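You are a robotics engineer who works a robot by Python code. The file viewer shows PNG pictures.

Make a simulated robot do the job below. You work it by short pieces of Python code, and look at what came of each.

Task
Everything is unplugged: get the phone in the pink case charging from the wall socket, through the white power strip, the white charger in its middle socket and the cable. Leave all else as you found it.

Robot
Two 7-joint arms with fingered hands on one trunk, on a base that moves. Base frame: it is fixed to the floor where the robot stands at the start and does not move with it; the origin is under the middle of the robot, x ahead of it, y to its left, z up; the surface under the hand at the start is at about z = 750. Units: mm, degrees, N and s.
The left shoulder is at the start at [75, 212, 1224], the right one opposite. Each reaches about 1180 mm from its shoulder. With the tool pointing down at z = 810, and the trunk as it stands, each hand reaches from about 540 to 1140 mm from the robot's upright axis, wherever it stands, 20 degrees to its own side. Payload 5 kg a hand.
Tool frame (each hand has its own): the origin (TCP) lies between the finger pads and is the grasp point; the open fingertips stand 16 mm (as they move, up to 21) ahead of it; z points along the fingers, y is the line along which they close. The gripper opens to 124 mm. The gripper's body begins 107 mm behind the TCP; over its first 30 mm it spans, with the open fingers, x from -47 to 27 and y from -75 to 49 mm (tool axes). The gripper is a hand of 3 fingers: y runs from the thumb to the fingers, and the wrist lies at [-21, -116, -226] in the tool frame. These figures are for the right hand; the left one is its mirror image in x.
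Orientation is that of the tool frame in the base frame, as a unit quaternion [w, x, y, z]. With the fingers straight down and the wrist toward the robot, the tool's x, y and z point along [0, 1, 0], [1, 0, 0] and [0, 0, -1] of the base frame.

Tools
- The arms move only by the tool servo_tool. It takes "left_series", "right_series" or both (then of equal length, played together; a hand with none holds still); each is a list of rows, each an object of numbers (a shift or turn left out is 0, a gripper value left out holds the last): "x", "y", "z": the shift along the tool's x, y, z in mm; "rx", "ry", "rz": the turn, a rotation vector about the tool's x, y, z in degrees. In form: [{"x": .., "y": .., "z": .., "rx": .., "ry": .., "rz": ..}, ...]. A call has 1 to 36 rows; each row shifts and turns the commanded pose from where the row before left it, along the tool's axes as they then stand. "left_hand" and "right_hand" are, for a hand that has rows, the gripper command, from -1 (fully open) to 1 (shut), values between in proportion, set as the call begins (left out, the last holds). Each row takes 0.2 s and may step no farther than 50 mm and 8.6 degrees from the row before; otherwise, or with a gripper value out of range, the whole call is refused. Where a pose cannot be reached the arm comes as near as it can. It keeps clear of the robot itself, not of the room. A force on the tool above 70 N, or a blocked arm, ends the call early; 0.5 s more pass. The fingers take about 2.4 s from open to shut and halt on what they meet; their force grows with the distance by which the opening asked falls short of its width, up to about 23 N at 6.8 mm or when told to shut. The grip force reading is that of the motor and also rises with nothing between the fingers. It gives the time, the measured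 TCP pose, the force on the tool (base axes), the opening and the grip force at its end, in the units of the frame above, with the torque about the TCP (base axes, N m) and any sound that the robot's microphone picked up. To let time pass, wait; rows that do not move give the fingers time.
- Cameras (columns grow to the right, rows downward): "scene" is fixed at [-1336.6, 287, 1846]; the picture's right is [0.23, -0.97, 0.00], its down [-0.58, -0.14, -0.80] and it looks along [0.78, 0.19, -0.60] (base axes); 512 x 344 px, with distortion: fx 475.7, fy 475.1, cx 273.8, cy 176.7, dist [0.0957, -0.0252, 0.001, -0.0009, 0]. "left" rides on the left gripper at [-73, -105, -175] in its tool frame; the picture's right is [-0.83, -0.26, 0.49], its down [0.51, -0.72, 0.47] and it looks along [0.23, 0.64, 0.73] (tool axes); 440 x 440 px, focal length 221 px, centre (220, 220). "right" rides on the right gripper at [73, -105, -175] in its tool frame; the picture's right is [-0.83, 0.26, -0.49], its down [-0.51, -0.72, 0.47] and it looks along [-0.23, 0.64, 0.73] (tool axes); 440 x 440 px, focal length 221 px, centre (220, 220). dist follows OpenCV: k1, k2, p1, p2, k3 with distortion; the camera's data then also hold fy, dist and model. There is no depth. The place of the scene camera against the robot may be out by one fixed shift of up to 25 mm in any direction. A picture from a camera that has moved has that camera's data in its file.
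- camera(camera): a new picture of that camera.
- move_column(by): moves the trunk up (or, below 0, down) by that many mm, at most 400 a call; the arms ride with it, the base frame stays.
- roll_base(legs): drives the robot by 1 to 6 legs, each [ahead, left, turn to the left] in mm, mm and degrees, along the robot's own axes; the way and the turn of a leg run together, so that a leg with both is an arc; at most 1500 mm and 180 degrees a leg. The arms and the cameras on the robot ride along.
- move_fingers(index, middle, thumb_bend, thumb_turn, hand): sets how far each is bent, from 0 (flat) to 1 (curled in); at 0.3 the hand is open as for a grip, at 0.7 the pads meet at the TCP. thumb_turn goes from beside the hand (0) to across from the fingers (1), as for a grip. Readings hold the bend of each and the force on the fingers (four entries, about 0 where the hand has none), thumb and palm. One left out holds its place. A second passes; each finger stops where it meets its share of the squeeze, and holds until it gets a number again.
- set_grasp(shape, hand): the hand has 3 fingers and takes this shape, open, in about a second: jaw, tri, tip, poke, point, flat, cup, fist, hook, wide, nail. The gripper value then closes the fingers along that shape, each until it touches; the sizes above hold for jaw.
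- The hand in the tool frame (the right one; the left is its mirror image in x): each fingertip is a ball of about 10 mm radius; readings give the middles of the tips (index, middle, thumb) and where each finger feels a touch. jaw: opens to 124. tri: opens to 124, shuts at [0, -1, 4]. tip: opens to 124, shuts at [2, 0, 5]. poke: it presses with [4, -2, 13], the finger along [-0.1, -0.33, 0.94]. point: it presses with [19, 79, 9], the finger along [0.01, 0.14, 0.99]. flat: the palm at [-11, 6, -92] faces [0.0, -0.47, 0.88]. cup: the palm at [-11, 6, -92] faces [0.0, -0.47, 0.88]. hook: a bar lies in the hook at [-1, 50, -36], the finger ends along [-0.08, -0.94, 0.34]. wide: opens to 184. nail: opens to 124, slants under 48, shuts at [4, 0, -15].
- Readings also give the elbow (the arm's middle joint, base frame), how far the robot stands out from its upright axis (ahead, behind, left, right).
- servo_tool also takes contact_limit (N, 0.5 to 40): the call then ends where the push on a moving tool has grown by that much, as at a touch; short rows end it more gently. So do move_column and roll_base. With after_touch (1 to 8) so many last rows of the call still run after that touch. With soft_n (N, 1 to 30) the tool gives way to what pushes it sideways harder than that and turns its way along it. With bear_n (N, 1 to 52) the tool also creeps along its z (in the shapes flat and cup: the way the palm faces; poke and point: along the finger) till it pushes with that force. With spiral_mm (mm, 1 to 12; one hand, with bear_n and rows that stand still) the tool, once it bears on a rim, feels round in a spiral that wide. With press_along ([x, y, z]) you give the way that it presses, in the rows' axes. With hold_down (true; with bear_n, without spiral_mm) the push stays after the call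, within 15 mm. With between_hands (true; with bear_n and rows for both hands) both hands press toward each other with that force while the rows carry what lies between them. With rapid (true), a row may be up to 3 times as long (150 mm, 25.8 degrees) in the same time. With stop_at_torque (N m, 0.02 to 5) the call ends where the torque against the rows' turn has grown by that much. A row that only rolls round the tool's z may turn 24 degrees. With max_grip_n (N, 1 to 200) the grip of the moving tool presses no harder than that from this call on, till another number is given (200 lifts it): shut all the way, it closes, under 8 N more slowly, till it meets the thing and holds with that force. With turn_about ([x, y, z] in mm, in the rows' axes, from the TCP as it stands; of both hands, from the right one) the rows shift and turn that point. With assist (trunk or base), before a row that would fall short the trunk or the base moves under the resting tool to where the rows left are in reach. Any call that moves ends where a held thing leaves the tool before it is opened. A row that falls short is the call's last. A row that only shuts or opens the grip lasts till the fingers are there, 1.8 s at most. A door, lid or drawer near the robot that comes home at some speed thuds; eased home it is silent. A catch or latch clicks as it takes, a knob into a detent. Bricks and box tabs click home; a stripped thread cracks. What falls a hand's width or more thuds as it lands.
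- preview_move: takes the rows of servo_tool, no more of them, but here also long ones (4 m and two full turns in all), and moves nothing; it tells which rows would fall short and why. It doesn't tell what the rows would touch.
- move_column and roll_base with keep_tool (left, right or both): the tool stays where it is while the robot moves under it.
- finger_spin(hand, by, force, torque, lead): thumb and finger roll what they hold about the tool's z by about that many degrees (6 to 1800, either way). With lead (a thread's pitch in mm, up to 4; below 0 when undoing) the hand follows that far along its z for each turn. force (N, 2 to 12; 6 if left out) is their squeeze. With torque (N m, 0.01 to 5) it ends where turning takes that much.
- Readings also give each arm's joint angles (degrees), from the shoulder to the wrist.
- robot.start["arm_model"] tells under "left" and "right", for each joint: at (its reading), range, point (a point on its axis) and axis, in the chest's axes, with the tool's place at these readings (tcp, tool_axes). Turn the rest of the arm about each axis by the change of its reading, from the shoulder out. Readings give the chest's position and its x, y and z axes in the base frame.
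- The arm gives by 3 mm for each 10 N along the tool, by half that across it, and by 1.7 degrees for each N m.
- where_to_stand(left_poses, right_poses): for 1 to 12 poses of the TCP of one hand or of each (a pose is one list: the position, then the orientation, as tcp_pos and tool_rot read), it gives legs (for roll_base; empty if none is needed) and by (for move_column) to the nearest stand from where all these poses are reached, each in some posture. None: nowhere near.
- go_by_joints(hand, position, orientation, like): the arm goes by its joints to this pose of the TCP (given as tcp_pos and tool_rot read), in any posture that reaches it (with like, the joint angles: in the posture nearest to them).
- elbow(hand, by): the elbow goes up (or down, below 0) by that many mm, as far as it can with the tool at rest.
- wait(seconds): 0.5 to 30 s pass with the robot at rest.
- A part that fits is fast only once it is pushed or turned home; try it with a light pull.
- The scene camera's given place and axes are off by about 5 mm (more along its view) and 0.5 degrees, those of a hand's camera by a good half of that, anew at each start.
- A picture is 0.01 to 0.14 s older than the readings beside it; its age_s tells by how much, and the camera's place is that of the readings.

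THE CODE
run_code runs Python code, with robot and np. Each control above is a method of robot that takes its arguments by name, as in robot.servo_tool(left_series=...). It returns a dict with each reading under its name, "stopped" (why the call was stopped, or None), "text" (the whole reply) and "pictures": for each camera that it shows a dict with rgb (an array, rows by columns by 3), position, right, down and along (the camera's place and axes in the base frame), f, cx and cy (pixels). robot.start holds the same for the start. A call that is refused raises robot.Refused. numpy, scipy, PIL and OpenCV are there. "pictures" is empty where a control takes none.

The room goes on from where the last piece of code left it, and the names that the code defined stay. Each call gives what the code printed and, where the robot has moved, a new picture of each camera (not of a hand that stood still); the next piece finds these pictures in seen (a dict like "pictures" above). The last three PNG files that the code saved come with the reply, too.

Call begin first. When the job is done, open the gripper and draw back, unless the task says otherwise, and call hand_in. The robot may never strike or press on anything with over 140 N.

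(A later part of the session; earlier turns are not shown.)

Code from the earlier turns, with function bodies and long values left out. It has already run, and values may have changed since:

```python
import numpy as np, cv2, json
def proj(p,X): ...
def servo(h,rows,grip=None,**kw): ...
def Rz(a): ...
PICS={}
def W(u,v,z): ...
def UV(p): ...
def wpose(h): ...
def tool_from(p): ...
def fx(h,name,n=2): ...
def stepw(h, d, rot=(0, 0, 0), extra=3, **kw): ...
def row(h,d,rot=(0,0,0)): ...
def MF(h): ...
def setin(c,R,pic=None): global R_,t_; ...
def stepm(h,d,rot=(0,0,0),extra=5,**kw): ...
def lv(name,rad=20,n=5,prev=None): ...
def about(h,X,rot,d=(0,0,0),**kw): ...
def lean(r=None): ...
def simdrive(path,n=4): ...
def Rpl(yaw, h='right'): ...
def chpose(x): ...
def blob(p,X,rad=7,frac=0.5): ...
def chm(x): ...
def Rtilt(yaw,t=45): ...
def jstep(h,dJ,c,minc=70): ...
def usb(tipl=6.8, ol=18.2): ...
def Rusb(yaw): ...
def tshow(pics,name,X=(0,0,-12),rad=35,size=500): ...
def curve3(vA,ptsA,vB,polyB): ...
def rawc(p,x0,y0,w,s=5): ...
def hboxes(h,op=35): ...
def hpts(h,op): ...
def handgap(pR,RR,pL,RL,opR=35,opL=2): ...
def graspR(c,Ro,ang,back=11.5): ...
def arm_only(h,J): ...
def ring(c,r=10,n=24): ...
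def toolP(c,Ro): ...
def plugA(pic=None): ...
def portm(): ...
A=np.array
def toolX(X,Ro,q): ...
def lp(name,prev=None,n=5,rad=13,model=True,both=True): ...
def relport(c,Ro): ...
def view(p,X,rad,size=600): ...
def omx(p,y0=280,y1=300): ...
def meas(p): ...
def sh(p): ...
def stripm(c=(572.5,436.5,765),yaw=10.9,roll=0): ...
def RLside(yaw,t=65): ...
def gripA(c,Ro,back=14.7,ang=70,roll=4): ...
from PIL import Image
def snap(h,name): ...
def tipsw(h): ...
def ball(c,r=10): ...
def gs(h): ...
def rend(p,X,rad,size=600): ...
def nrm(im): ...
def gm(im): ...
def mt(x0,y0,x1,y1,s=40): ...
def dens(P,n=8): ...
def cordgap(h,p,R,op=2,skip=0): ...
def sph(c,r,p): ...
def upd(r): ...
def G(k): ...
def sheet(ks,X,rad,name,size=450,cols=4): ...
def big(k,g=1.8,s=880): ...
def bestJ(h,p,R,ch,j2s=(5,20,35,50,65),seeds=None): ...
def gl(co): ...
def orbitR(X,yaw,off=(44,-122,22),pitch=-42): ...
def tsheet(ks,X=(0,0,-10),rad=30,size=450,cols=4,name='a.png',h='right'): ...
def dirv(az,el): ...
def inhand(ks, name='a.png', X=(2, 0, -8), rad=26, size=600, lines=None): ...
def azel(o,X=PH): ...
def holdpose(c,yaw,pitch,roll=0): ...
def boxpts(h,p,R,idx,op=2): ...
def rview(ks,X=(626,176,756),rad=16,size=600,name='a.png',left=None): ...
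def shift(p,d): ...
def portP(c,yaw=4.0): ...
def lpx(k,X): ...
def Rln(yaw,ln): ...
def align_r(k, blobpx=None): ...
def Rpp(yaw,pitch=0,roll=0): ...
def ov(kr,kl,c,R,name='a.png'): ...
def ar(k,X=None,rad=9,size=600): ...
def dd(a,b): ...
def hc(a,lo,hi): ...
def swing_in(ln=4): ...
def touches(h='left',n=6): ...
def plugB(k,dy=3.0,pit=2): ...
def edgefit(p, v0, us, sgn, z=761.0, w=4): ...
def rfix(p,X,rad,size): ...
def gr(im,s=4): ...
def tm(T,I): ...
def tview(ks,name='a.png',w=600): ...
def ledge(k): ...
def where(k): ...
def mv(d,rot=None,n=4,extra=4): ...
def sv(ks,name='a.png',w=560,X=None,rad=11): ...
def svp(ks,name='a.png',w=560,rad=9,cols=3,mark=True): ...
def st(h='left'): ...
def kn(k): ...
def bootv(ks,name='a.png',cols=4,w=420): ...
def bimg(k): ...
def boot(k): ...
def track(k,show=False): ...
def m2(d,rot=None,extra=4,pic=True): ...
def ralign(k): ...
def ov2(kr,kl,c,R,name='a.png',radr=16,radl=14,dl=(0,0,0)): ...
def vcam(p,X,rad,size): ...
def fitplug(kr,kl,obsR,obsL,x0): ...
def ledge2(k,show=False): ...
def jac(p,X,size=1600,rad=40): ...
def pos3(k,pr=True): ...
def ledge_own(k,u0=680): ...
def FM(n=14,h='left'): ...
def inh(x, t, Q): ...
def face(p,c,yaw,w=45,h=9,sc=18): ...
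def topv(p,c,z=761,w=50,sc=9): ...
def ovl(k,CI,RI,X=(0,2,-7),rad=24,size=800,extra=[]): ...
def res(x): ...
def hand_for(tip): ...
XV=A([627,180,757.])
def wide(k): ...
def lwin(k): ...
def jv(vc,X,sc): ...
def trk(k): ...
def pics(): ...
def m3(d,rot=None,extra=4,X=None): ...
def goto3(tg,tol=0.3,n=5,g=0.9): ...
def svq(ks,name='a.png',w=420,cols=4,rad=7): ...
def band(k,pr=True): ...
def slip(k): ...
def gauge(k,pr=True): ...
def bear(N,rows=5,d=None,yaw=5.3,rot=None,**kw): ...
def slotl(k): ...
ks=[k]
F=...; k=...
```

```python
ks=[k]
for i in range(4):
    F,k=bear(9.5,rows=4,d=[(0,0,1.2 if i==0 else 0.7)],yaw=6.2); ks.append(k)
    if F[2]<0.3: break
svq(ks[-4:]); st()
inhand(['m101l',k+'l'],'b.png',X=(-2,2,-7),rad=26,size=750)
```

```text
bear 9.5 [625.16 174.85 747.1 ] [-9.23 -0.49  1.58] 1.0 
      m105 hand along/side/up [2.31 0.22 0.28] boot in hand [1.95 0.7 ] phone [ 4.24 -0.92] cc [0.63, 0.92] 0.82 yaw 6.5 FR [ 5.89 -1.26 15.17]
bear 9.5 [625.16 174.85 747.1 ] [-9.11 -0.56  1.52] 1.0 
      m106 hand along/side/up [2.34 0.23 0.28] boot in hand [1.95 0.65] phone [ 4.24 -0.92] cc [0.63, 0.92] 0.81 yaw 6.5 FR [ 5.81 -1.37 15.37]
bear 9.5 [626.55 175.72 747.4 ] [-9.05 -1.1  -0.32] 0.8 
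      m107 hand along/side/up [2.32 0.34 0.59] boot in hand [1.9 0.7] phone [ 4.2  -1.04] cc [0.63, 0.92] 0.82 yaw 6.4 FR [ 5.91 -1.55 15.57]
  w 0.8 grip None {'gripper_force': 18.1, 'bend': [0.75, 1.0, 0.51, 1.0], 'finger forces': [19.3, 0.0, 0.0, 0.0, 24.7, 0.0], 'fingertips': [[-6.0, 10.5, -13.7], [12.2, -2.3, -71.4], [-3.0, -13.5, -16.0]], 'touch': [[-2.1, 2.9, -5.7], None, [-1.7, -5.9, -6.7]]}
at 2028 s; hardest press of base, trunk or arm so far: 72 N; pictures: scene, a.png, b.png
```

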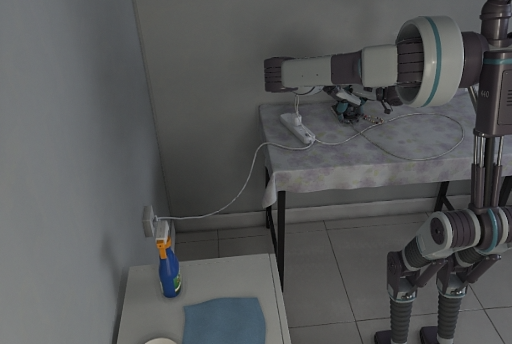

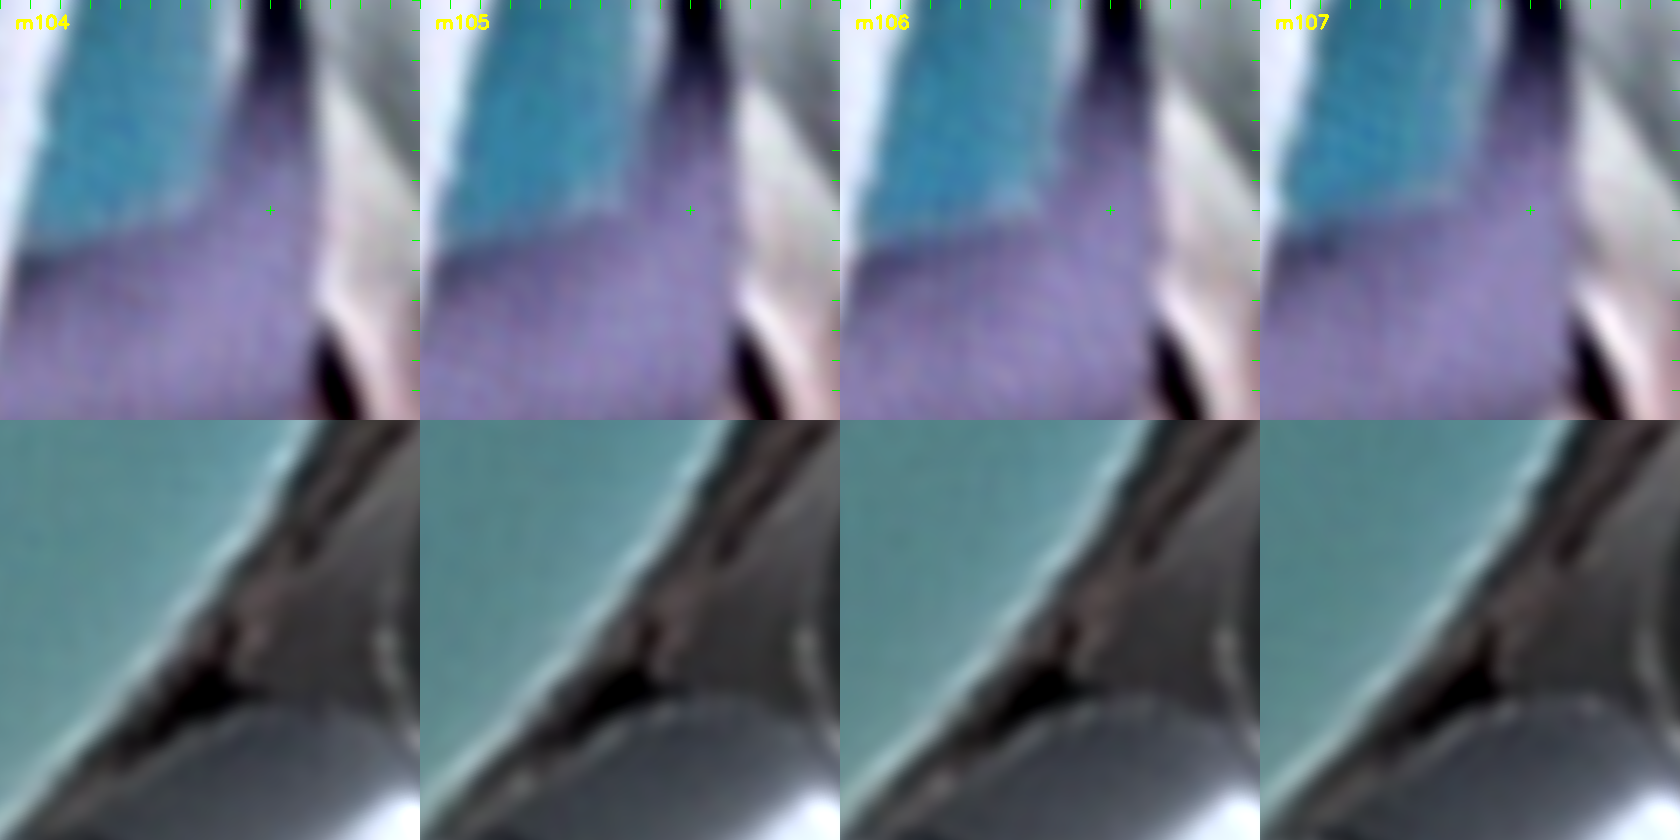

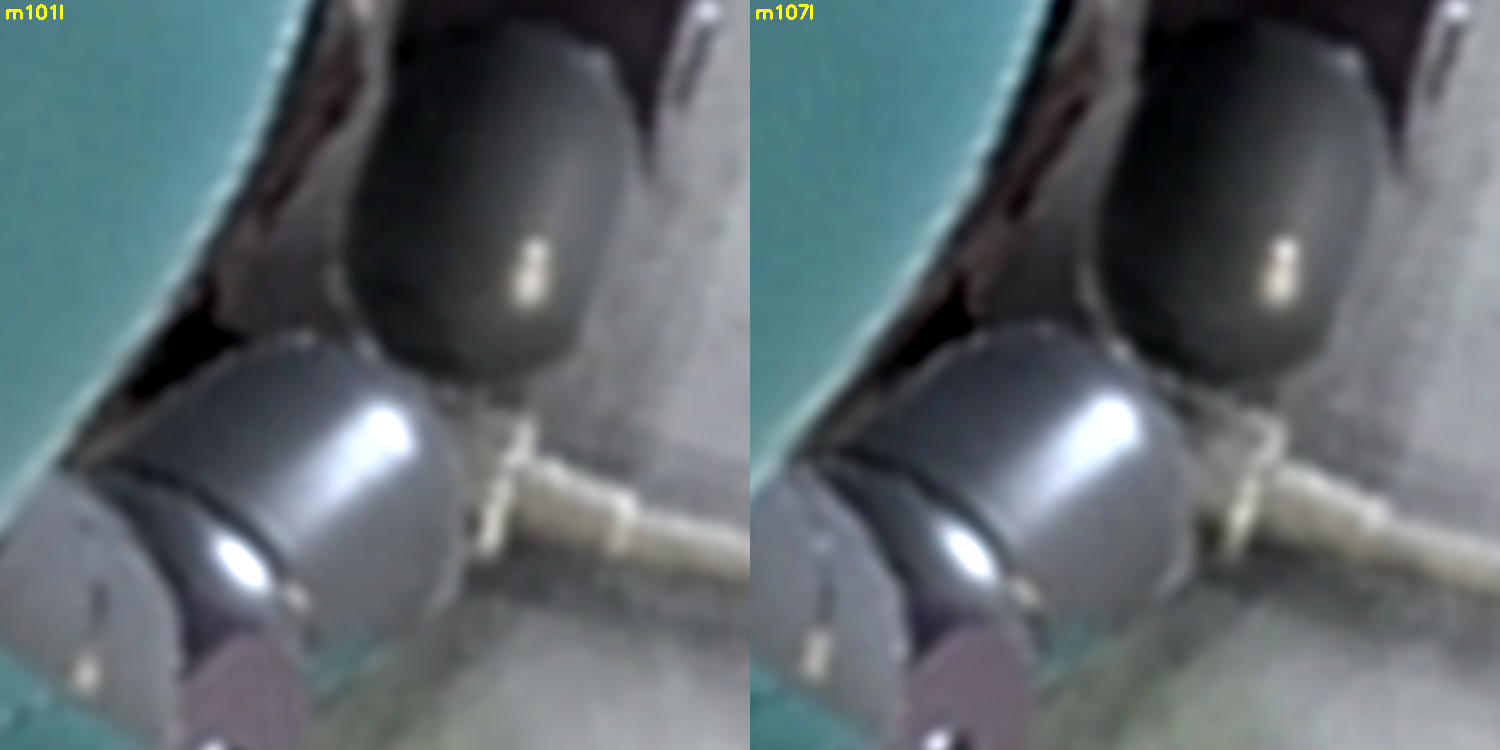

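```python
ks=[k]
F,k=bear(12.5,rows=7,yaw=6.4,grip=1,max_grip_n=22); ks.append(k); st()
if abs(F[1]+1.3)<1.3 and abs(F[2])<2:
    F,k=bear(15,rows=7,yaw=6.4); ks.append(k); st()
svq(ks[-4:])
inhand(['m107l',k+'l'],'b.png',X=(-2,2,-7),rad=26,size=750)
```

```text
bear 12.5 [629.52 176.54 749.7 ] [-9.21 -0.41  1.83] 0.0 
      m108 hand along/side/up [ 1.92 -0.46 -5.5 ] boot in hand [ 5.  -0.4] phone [ 4.8  -2.08] cc [0.4, 0.37] 0.5 yaw 7.4 FR [ 7.09 -1.09 15.33]
  w 0.0 grip None {'gripper_force': 22.1, 'bend': [0.75, 1.0, 0.52, 1.0], 'finger forces': [19.1, 0.1, 0.1, 0.1, 32.5, 0.0], 'fingertips': [[-14.9, 5.9, -15.2], [12.2, -2.3, -71.4], [-1.1, -12.2, -17.3]], 'touch': [[-11.2, 0.9, -8.2], None, [-2.9, -8.8, -9.6]]}
bear 15 [633.84 176.11 749.6 ] [-11.36   0.02   3.81] 0.0 
      m109 hand along/side/up [-8.84 -1.39 -5.7 ] boot in hand [ 3.9 -1.4] phone [0.44 2.64] cc [0.2, 0.47] 0.5 yaw 7.7 FR [ 7.59 -0.64 15.1 ]
  w 0.0 grip None {'gripper_force': 22.3, 'bend': [0.74, 1.0, 0.53, 1.0], 'finger forces': [31.1, 0.1, 0.1, 0.0, 31.6, 0.0], 'fingertips': [[-7.5, 9.8, -11.5], [12.2, -2.3, -71.4], [-2.8, -8.7, -18.3]], 'touch': [[-5.1, 3.1, -7.0], None, [-1.1, -6.0, -12.4]]}
at 2033 s; hardest press of base, trunk or arm so far: 72 N; pictures: scene, left, a.png, b.png
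```

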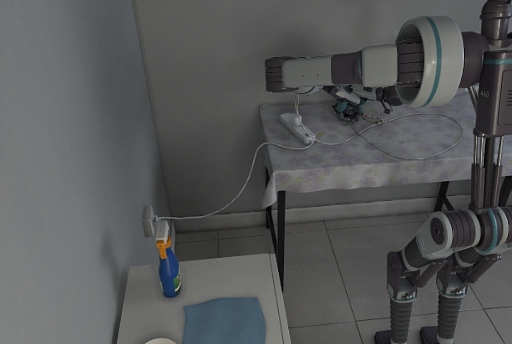

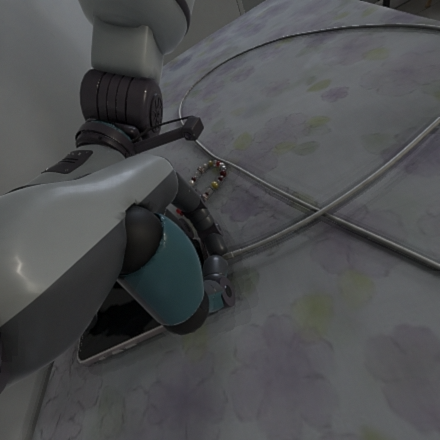

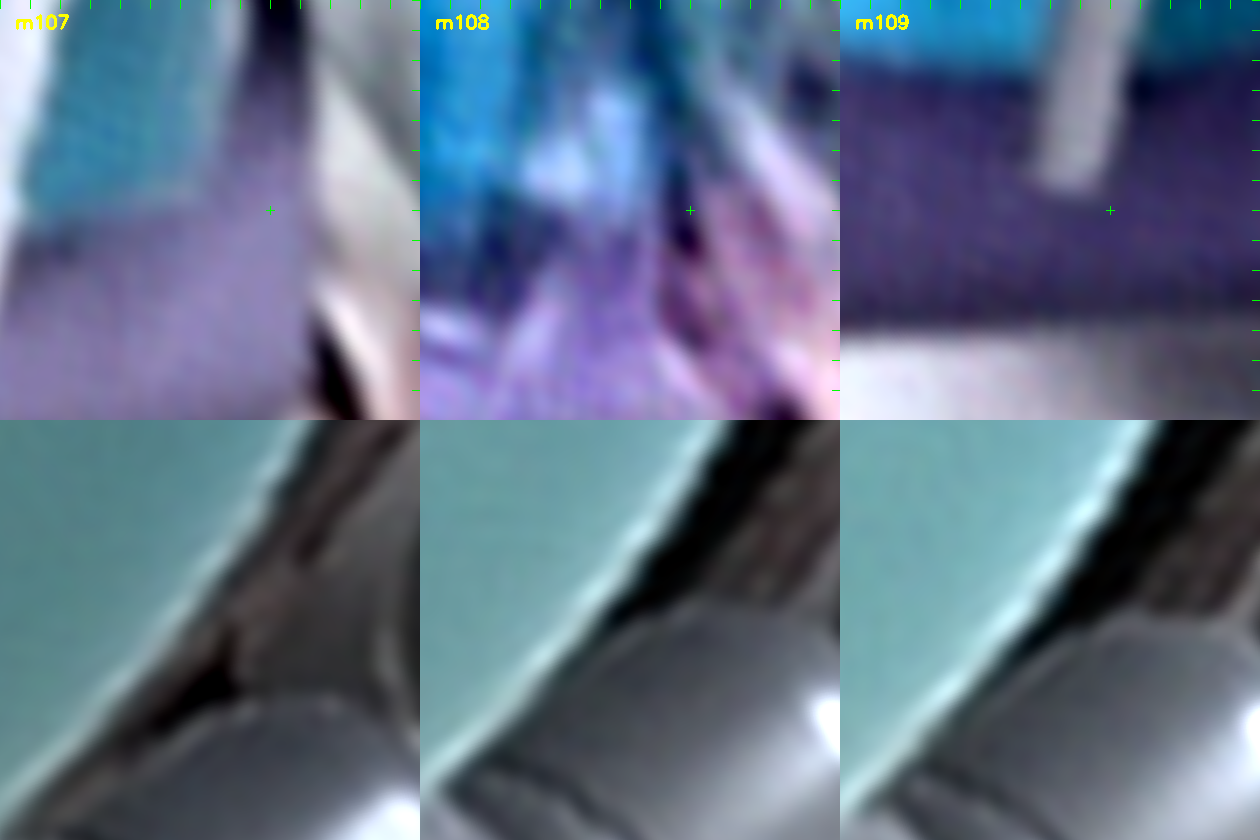

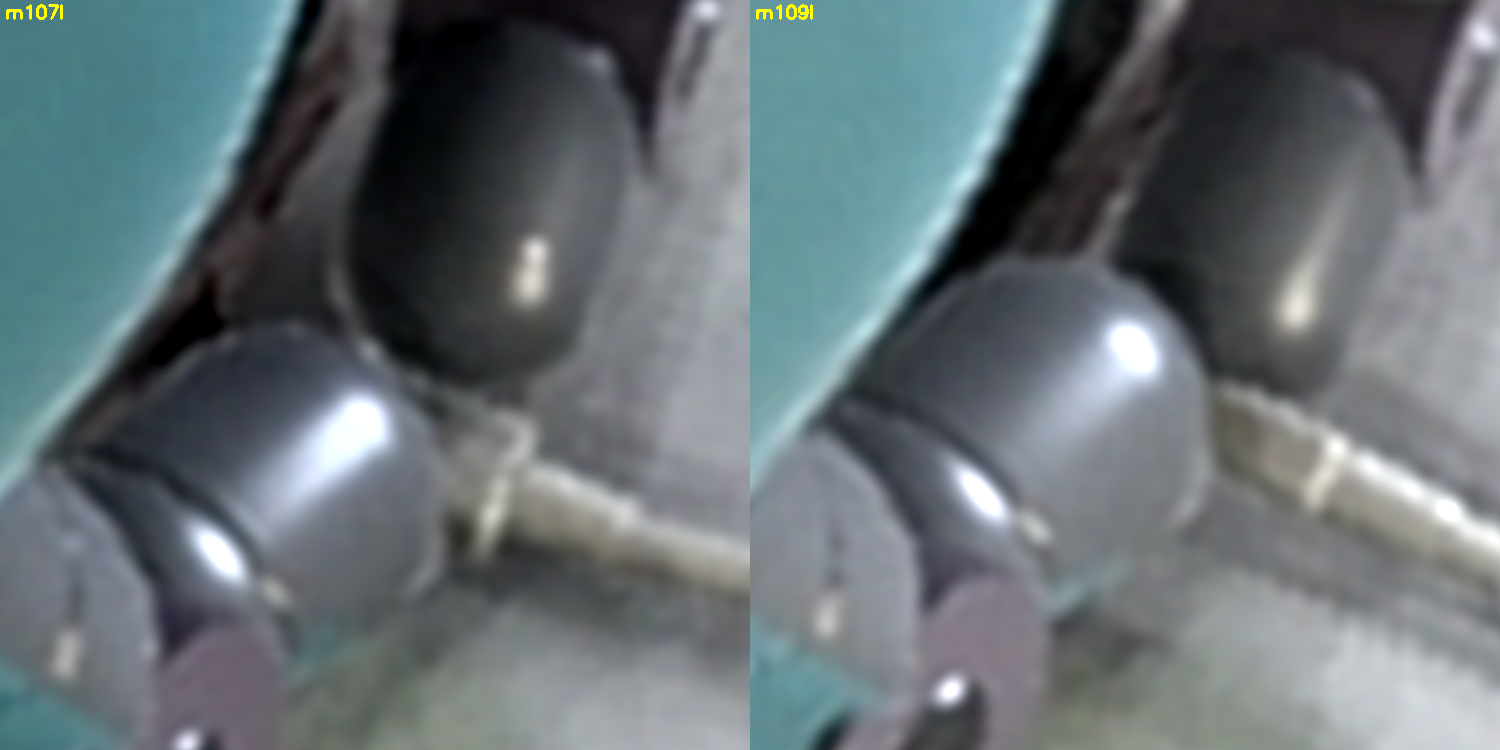

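```python
r=servo('left',[row('left',Rz(7)@A([-2.5,0,0.3]))]*6+[{}]*3,grip=1,max_grip_n=10); print(wpose('left')[0],MF('left'),MF('right'),r['stopped']); st()
fx('right','v10',4); fx('left','v10l',4)
Image.fromarray(np.hstack([big('v10',1.4),big('v10l',1.5)])).save('a.png')
Image.fromarray(np.hstack([nrm(rfix(G('v10'),XV,32,750)),nrm(rend(G('v10l'),wpose('left')[0]+A([0,0,6.]),35,750)[0])])).save('b.png'); print(ledge_own('v10l'))
```

```text
[622.08 175.47 749.8 ] [ 0.38 -0.38 -0.06] [ 3.52 -0.4  15.49] None
  w 0.0 grip None {'gripper_force': 4.9, 'bend': [0.75, 0.97, 0.52, 1.0], 'finger forces': [13.9, 0.1, 0.0, 0.1, 7.9, 0.0], 'fingertips': [[-6.2, 9.4, -12.9], [11.7, -3.6, -64.8], [-1.7, -12.0, -16.5]], 'touch': [[-3.4, 2.6, -5.5], None, [-0.9, -3.4, -11.9]]}
(np.float64(212.2), np.float64(7.77), np.float64(0.07))
at 2034 s; hardest press of base, trunk or arm so far: 72 N; pictures: scene, left, a.png, b.png
```

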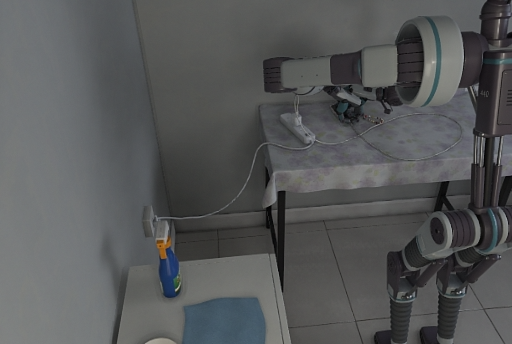

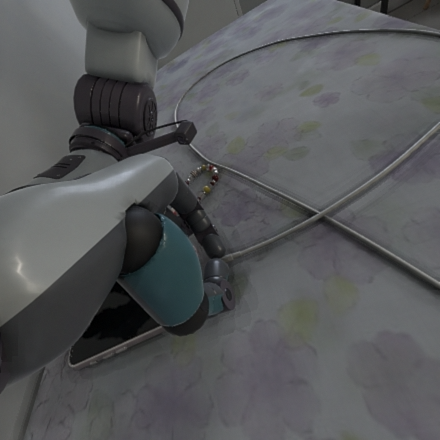

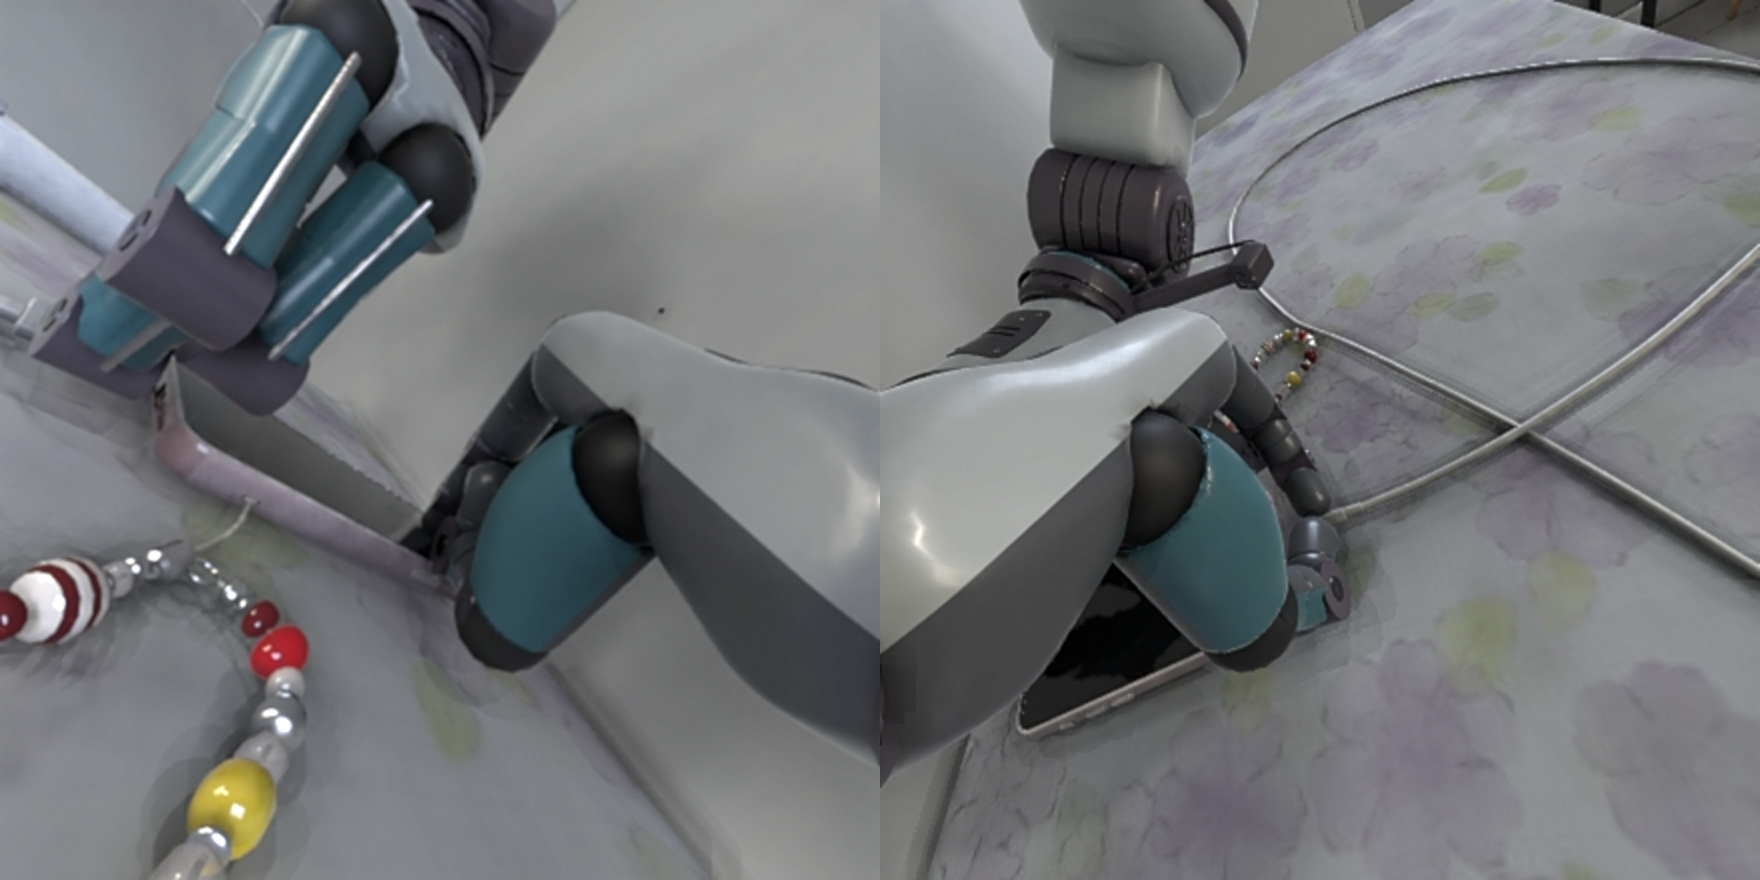

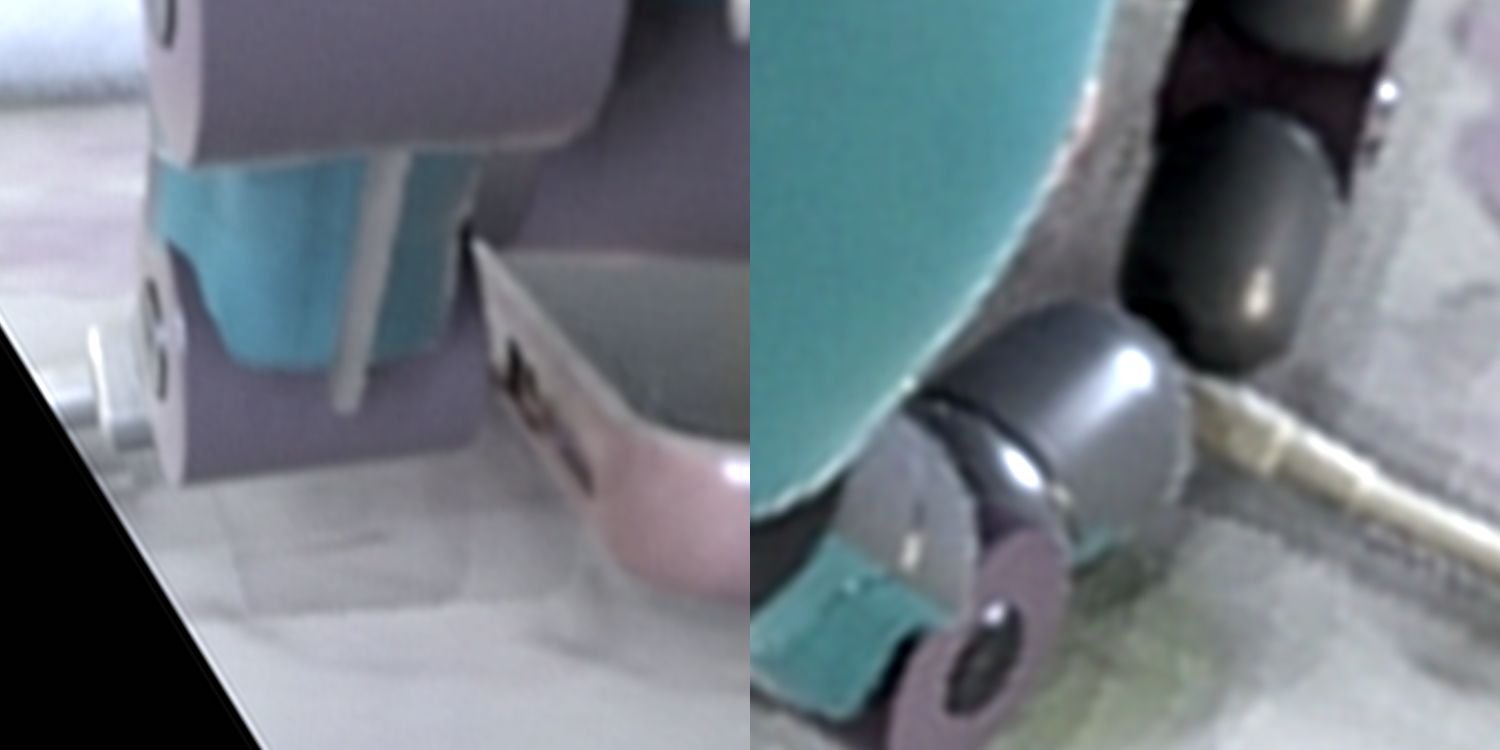

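```python
P0=A([632.2,175.4,756]); c=[]
for k in PICS:
    try: p=G(k)
    except Exception: continue
    o=UV(p['position']); d=o-P0; n=np.linalg.norm(d)
    if n<330 and d[0]<-0.45*n:
        px=proj(p,W(*P0)[None])[0]
        if (px>10).all() and (px<430).all() and (W(*P0)-p['position'])@p['along']>0: c.append((n/(-d[0]/n),k,n,o.round(),px.round()))
c.sort(key=lambda z:z[0])
for z in c[:14]: print(z[1:])
ks=[z[1] for z in c[:8]]
sheet(ks,P0,14,'a.png')
```

```text
('t4', np.float64(187.411487405216), array([504., 149., 890.]), array([44., 57.]))
('t5', np.float64(187.44572713493346), array([505., 150., 891.]), array([44., 60.]))
('t3', np.float64(188.84481352220024), array([505., 147., 893.]), array([42., 57.]))
('h3', np.float64(265.01209613231237), array([415., 189., 908.]), array([322., 262.]))
('b13', np.float64(246.8917428972918), array([456., 212., 925.]), array([193., 219.]))
('b15', np.float64(247.5933226376031), array([456., 215., 925.]), array([194., 217.]))
('b14', np.float64(247.5131274870115), array([456., 215., 925.]), array([194., 217.]))
('b18', np.float64(247.92699699101215), array([457., 220., 925.]), array([194., 217.]))
('t23', np.float64(249.3935593343673), array([455., 195., 931.]), array([263., 260.]))
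('b12', np.float64(246.13877950618215), array([461., 222., 927.]), array([197., 215.]))
('b11', np.float64(246.5318025976557), array([461., 222., 927.]), array([197., 215.]))
('t2', np.float64(214.63464189996802), array([506., 148., 927.]), array([22., 89.]))
('t1', np.float64(215.64257502784858), array([506., 146., 928.]), array([17., 85.]))
('b17', np.float64(254.23585226605147), array([457., 219., 935.]), array([197., 222.]))
at 2034 s; hardest press of base, trunk or arm so far: 72 N; pictures: a.png
```

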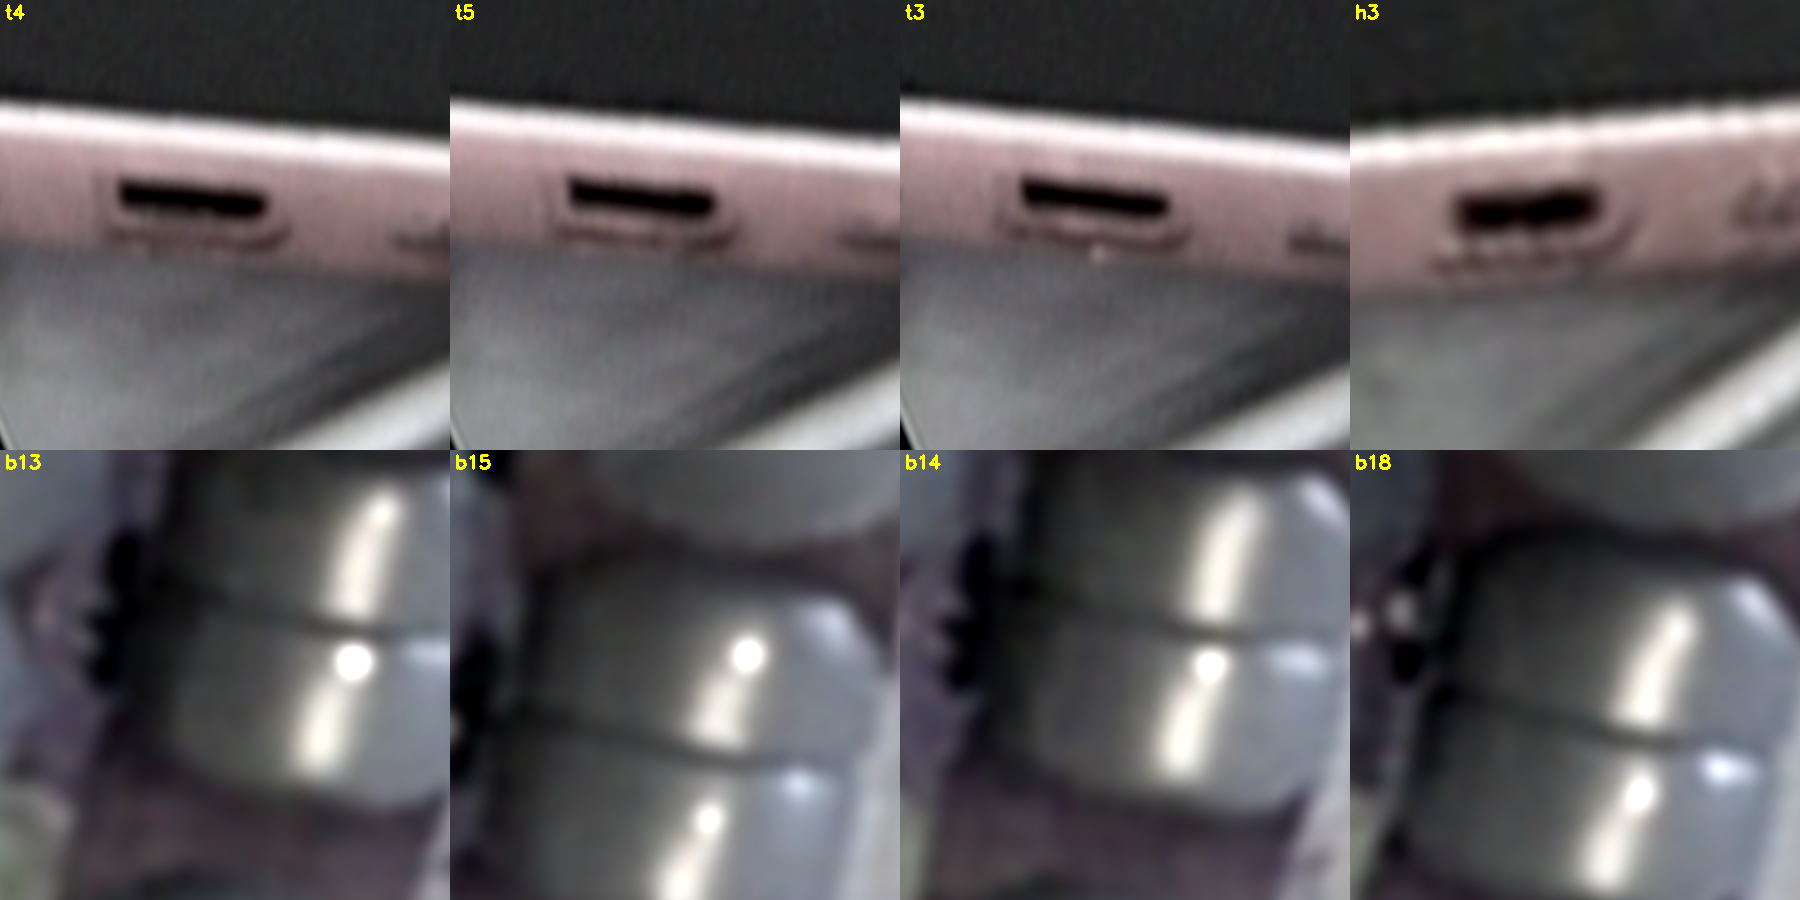

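```python
ks=['ea0','t17','t18','ea2','ea3','g1l','g1r','g2l','g2r','t19','t20','g4l','g4r','g6l','g6r','g9l','g9r','g12l','g12r','h1l','h5l','h10l','h20l','h26l']
ims=[]
for k in ks:
    im=cv2.resize(big(k,1.4),(330,330)).copy(); cv2.putText(im,k,(5,18),0,0.6,(255,255,0),2); ims.append(im)
Image.fromarray(np.vstack([np.hstack(ims[i:i+6]) for i in range(0,24,6)])).save('a.png')
for k in ks:
    p=G(k); t,Q=tool_from(p); print(k,p['hand'],t.round(),'z',Q[:,2].round(2),'y',Q[:,1].round(2))
```

```text
ea0 right [691.  36. 786.] z [ 0. -0. -1.] y [-0.  1. -0.]
t17 right [683. -46. 752.] z [-0.01  0.   -1.  ] y [-0.01  1.    0.  ]
t18 right [683. -46. 754.] z [ 0.  0. -1.] y [-0.01  1.    0.  ]
ea2 right [683. -46. 746.] z [ 0.  0. -1.] y [-0.01  1.    0.  ]
ea3 right [683. -46. 768.] z [ 0.01  0.   -1.  ] y [-0.01  1.    0.  ]
g1l left [663. 172. 890.] z [ 0.32 -0.27 -0.91] y [ 0.7  -0.58  0.42]
g1r right [637. -17. 892.] z [ 0.01 -0.   -1.  ] y [-0.01  1.   -0.  ]
g2l left [534. -38. 894.] z [ 0.41  0.11 -0.9 ] y [ 0.24 -0.97 -0.01]
g2r right [636. -17. 892.] z [ 0.02  0.   -1.  ] y [-0.01  1.    0.  ]
t19 left [548. -36. 865.] z [ 0.42  0.1  -0.9 ] y [ 0.24 -0.97  0.  ]
t20 left [547. -34. 865.] z [ 0.41  0.11 -0.9 ] y [ 0.24 -0.97 -0.01]
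g4l left [548. -34. 865.] z [ 0.42  0.1  -0.9 ] y [ 0.23 -0.97 -0.  ]
g4r right [638. -17. 891.] z [ 0.01  0.   -1.  ] y [-0.01  1.    0.  ]
g6l left [546. -35. 877.] z [ 0.41  0.11 -0.9 ] y [ 0.23 -0.97 -0.01]
g6r right [659. -23. 915.] z [ 0.01  0.   -1.  ] y [-0.01  1.    0.  ]
g9l left [519.  42. 954.] z [-0.1  -0.32 -0.94] y [ 0.28 -0.92  0.28]
g9r right [605.  61. 916.] z [ 0.04  0.55 -0.83] y [0.03 0.83 0.55]
g12l left [ 474.  106. 1000.] z [-0.1  -0.32 -0.94] y [ 0.29 -0.92  0.28]
g12r right [604.  60. 919.] z [ 0.04  0.55 -0.83] y [0.03 0.83 0.55]
h1l left [640. 558. 904.] z [ 0.3  -0.16 -0.94] y [ 0.82 -0.47  0.34]
h5l left [708. 483. 858.] z [ 0.33 -0.58 -0.74] y [ 0.37 -0.65  0.67]
h10l left [710. 484. 852.] z [ 0.32 -0.58 -0.75] y [ 0.37 -0.65  0.66]
h20l left [666. 544. 844.] z [ 0.59 -0.31 -0.75] y [ 0.66 -0.35  0.67]
h26l left [710. 481. 830.] z [ 0.33 -0.58 -0.75] y [ 0.37 -0.65  0.67]
at 2034 s; hardest press of base, trunk or arm so far: 72 N; pictures: a.png
```

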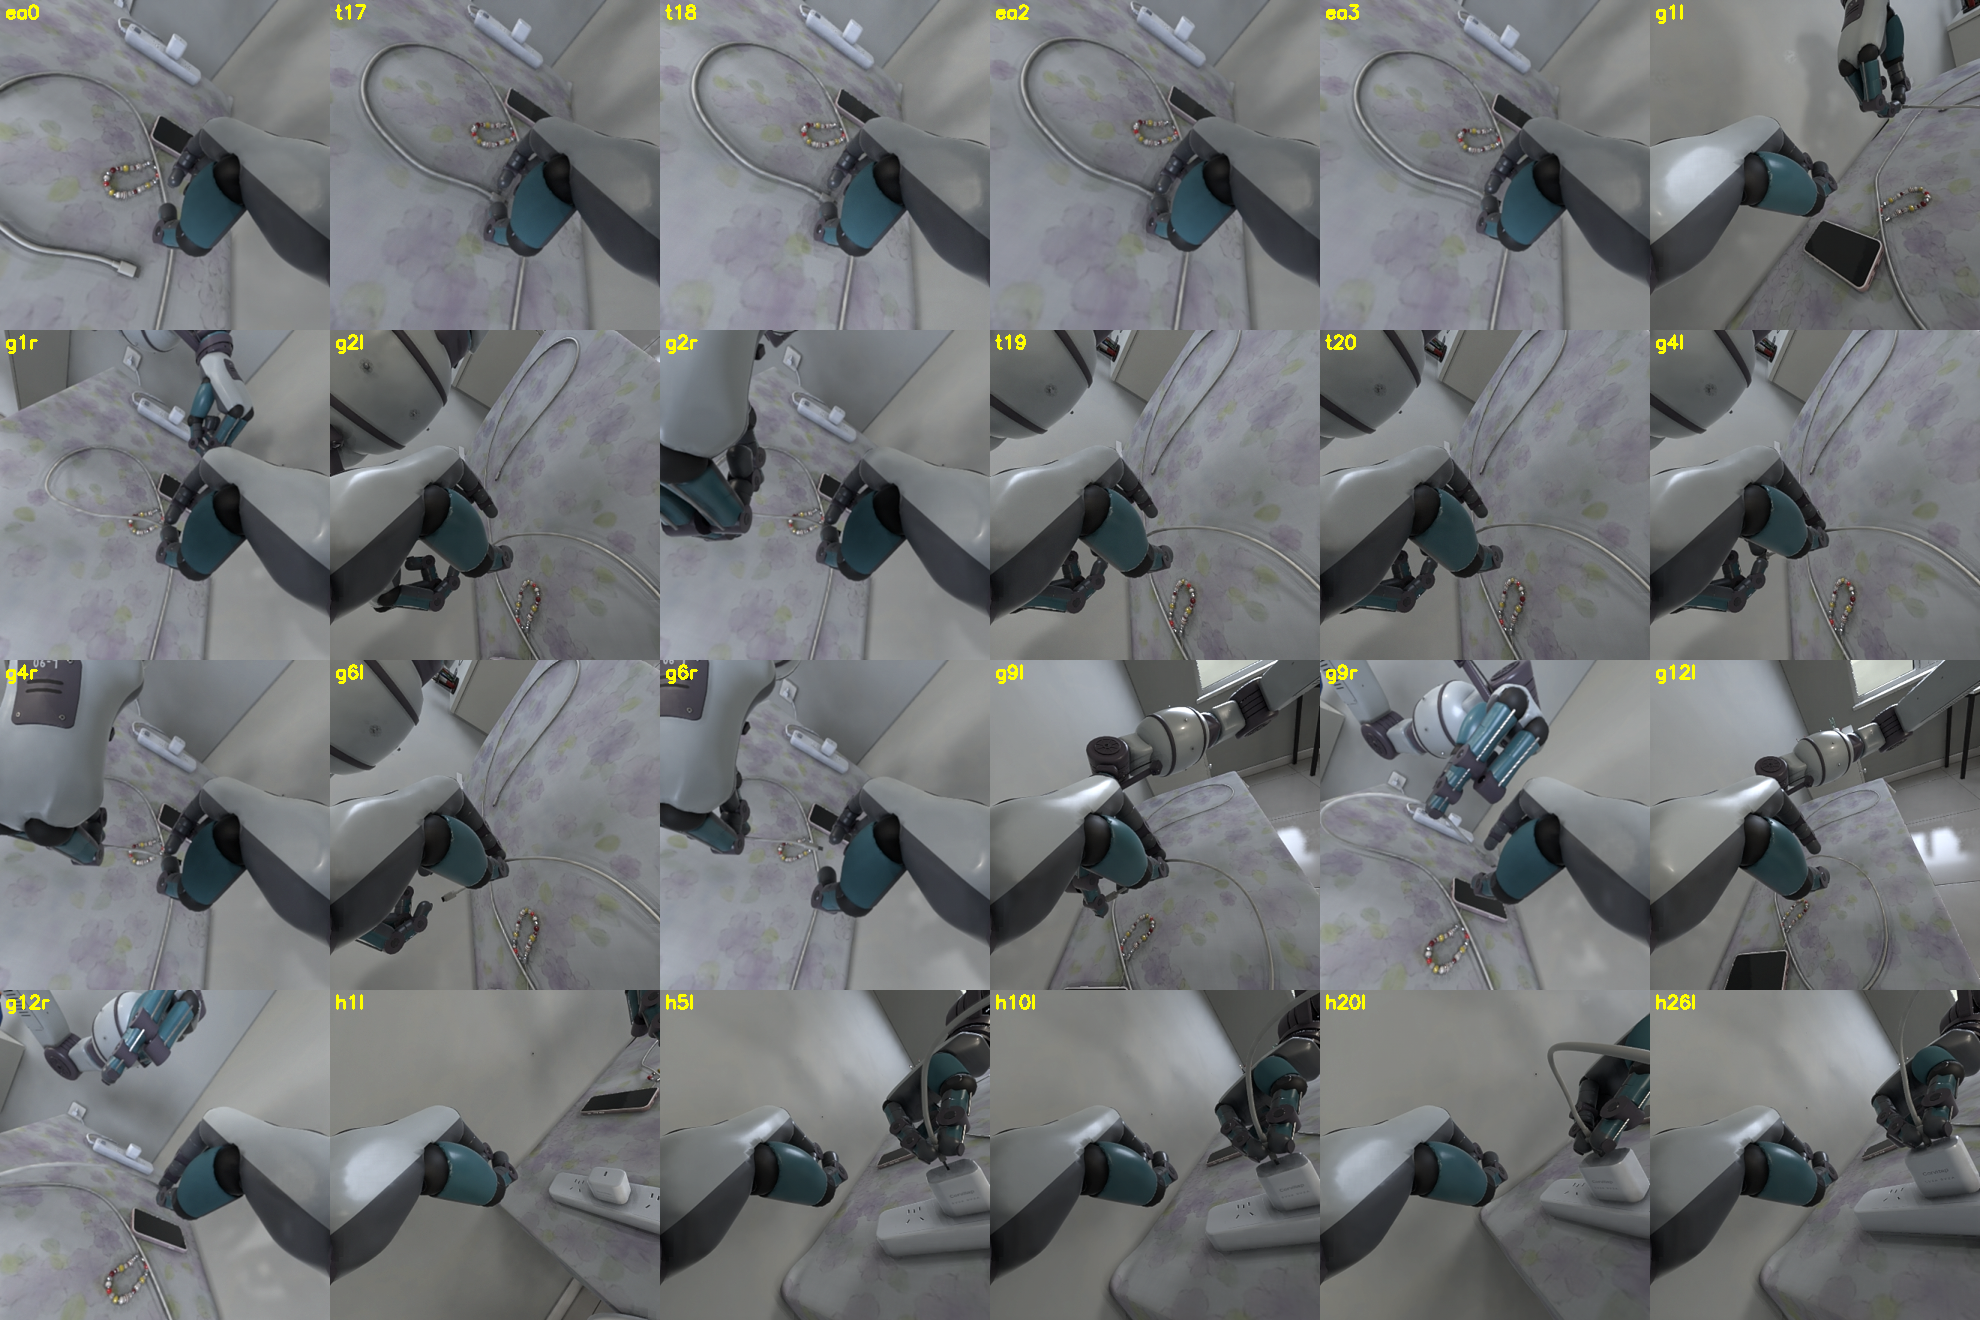

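```python
ks=['h8l','h9l0','h9l2','h9l4','h9l6','h10l','h11l','h12l','h13l','h14l','h15l','h16l','h17l','h18l','h19l','h20l','h21l','h22l','h23l','h24l','h25l','h26l','h27l','h28l']
p=G('h10l'); print(UV(p['position']))
ims=[]
for k in ks:
    im=PICS[k]['rgb']
    c={'h20l':(352,212),'h26l':(388,196)}.get(k)
    p=G(k); t,Q=tool_from(p)
    x0,y0=(345,185) if abs(t[0]-709)<8 and t[2]>845 else ((315,170) if t[0]<690 else (350,160))
    im=nrm(cv2.resize(im[y0:y0+75,x0:x0+75].astype(np.float32),(300,300),interpolation=cv2.INTER_LANCZOS4)).copy(); cv2.putText(im,k,(5,18),0,0.6,(255,255,0),2); ims.append(im)
Image.fromarray(np.vstack([np.hstack(ims[i:i+6]) for i in range(0,24,6)])).save('a.png')
```

```text
[552.45 617.45 913.5 ]
at 2034 s; hardest press of base, trunk or arm so far: 72 N; pictures: a.png
```

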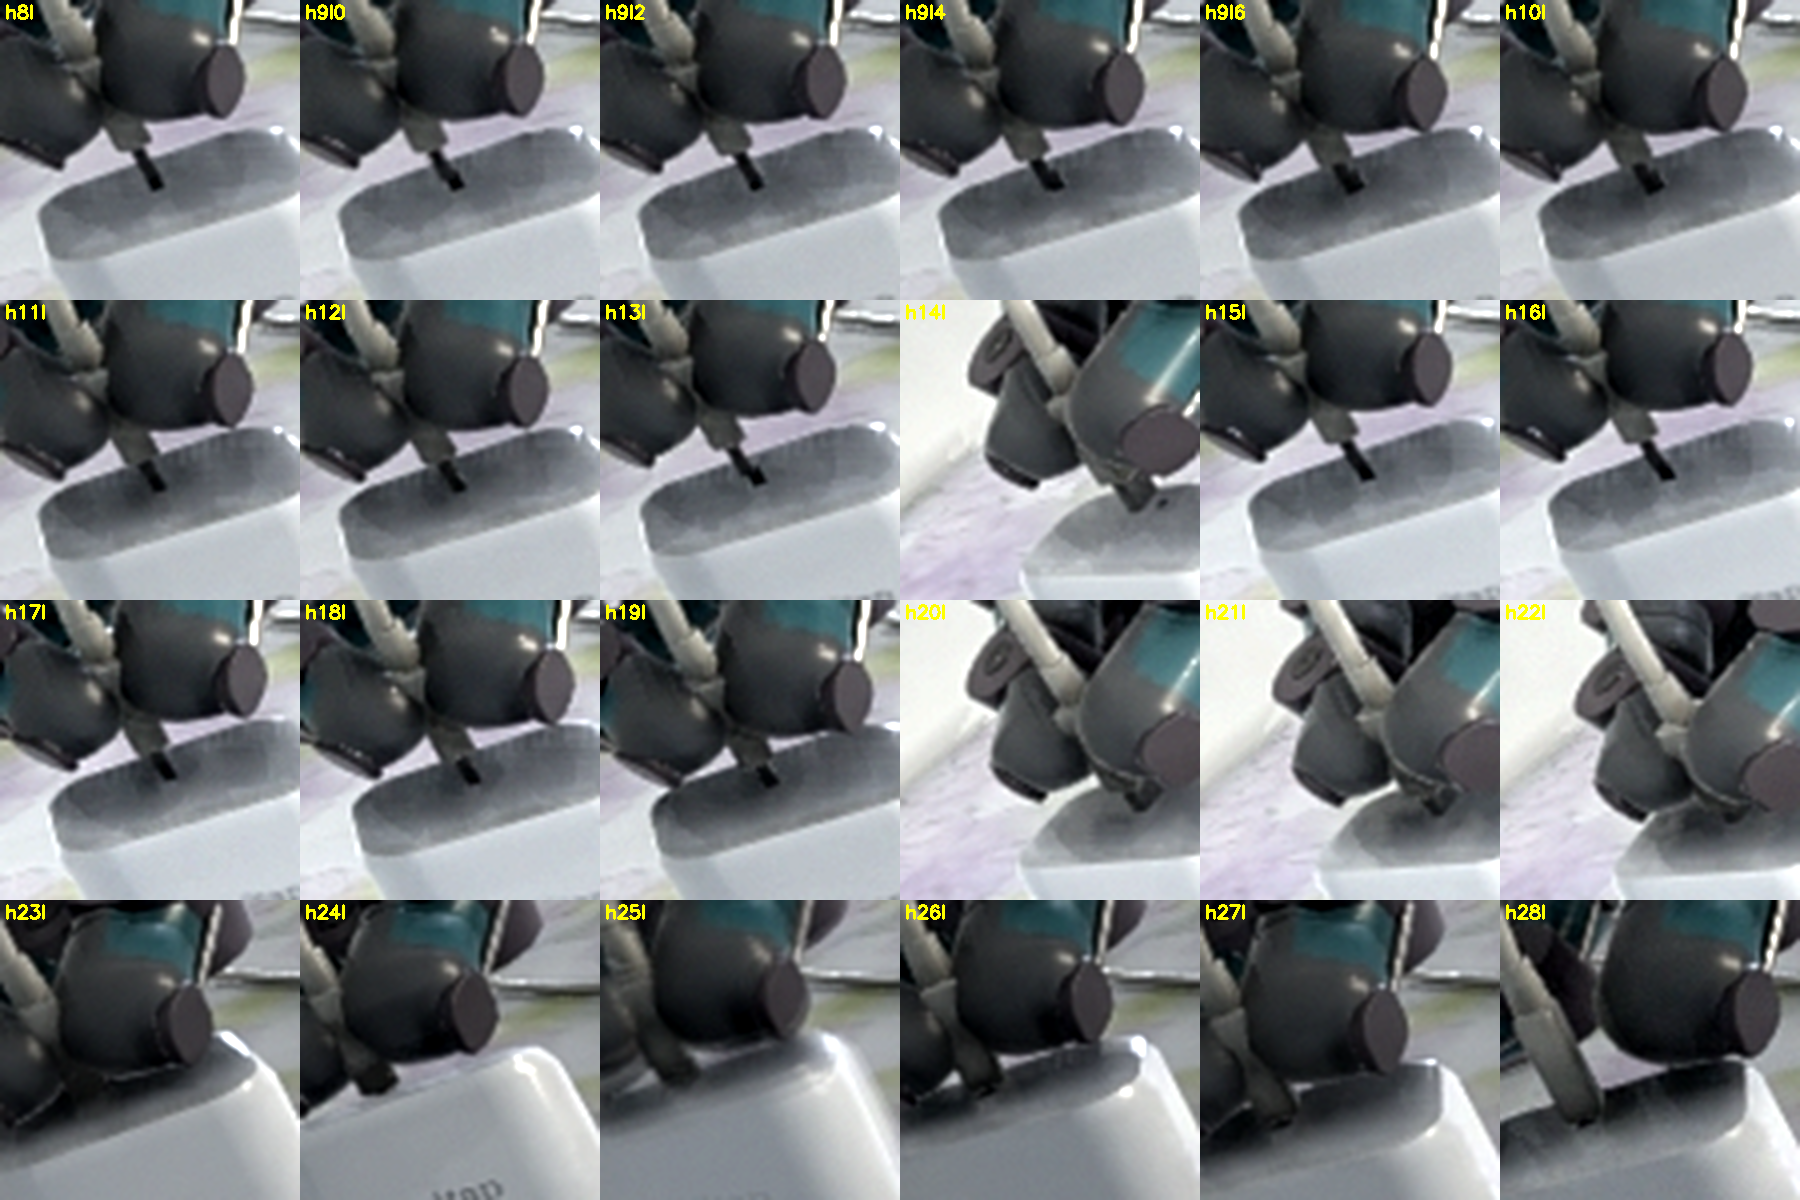

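```python
ims=[]
for k in ['u10','u11','u12','u13']:
    t,Q=tool_from(G(k+'l')); im,_=rend(G(k),t+Q@A([10,0,-20.]),48,800); ims.append(nrm(im))
Image.fromarray(np.vstack([np.hstack(ims[:2]),np.hstack(ims[2:])])).save('a.png')
svq(['m91','m92','m93','m94'],'b.png')
```

```text
at 2034 s; hardest press of base, trunk or arm so far: 72 N; pictures: a.png, b.png
```

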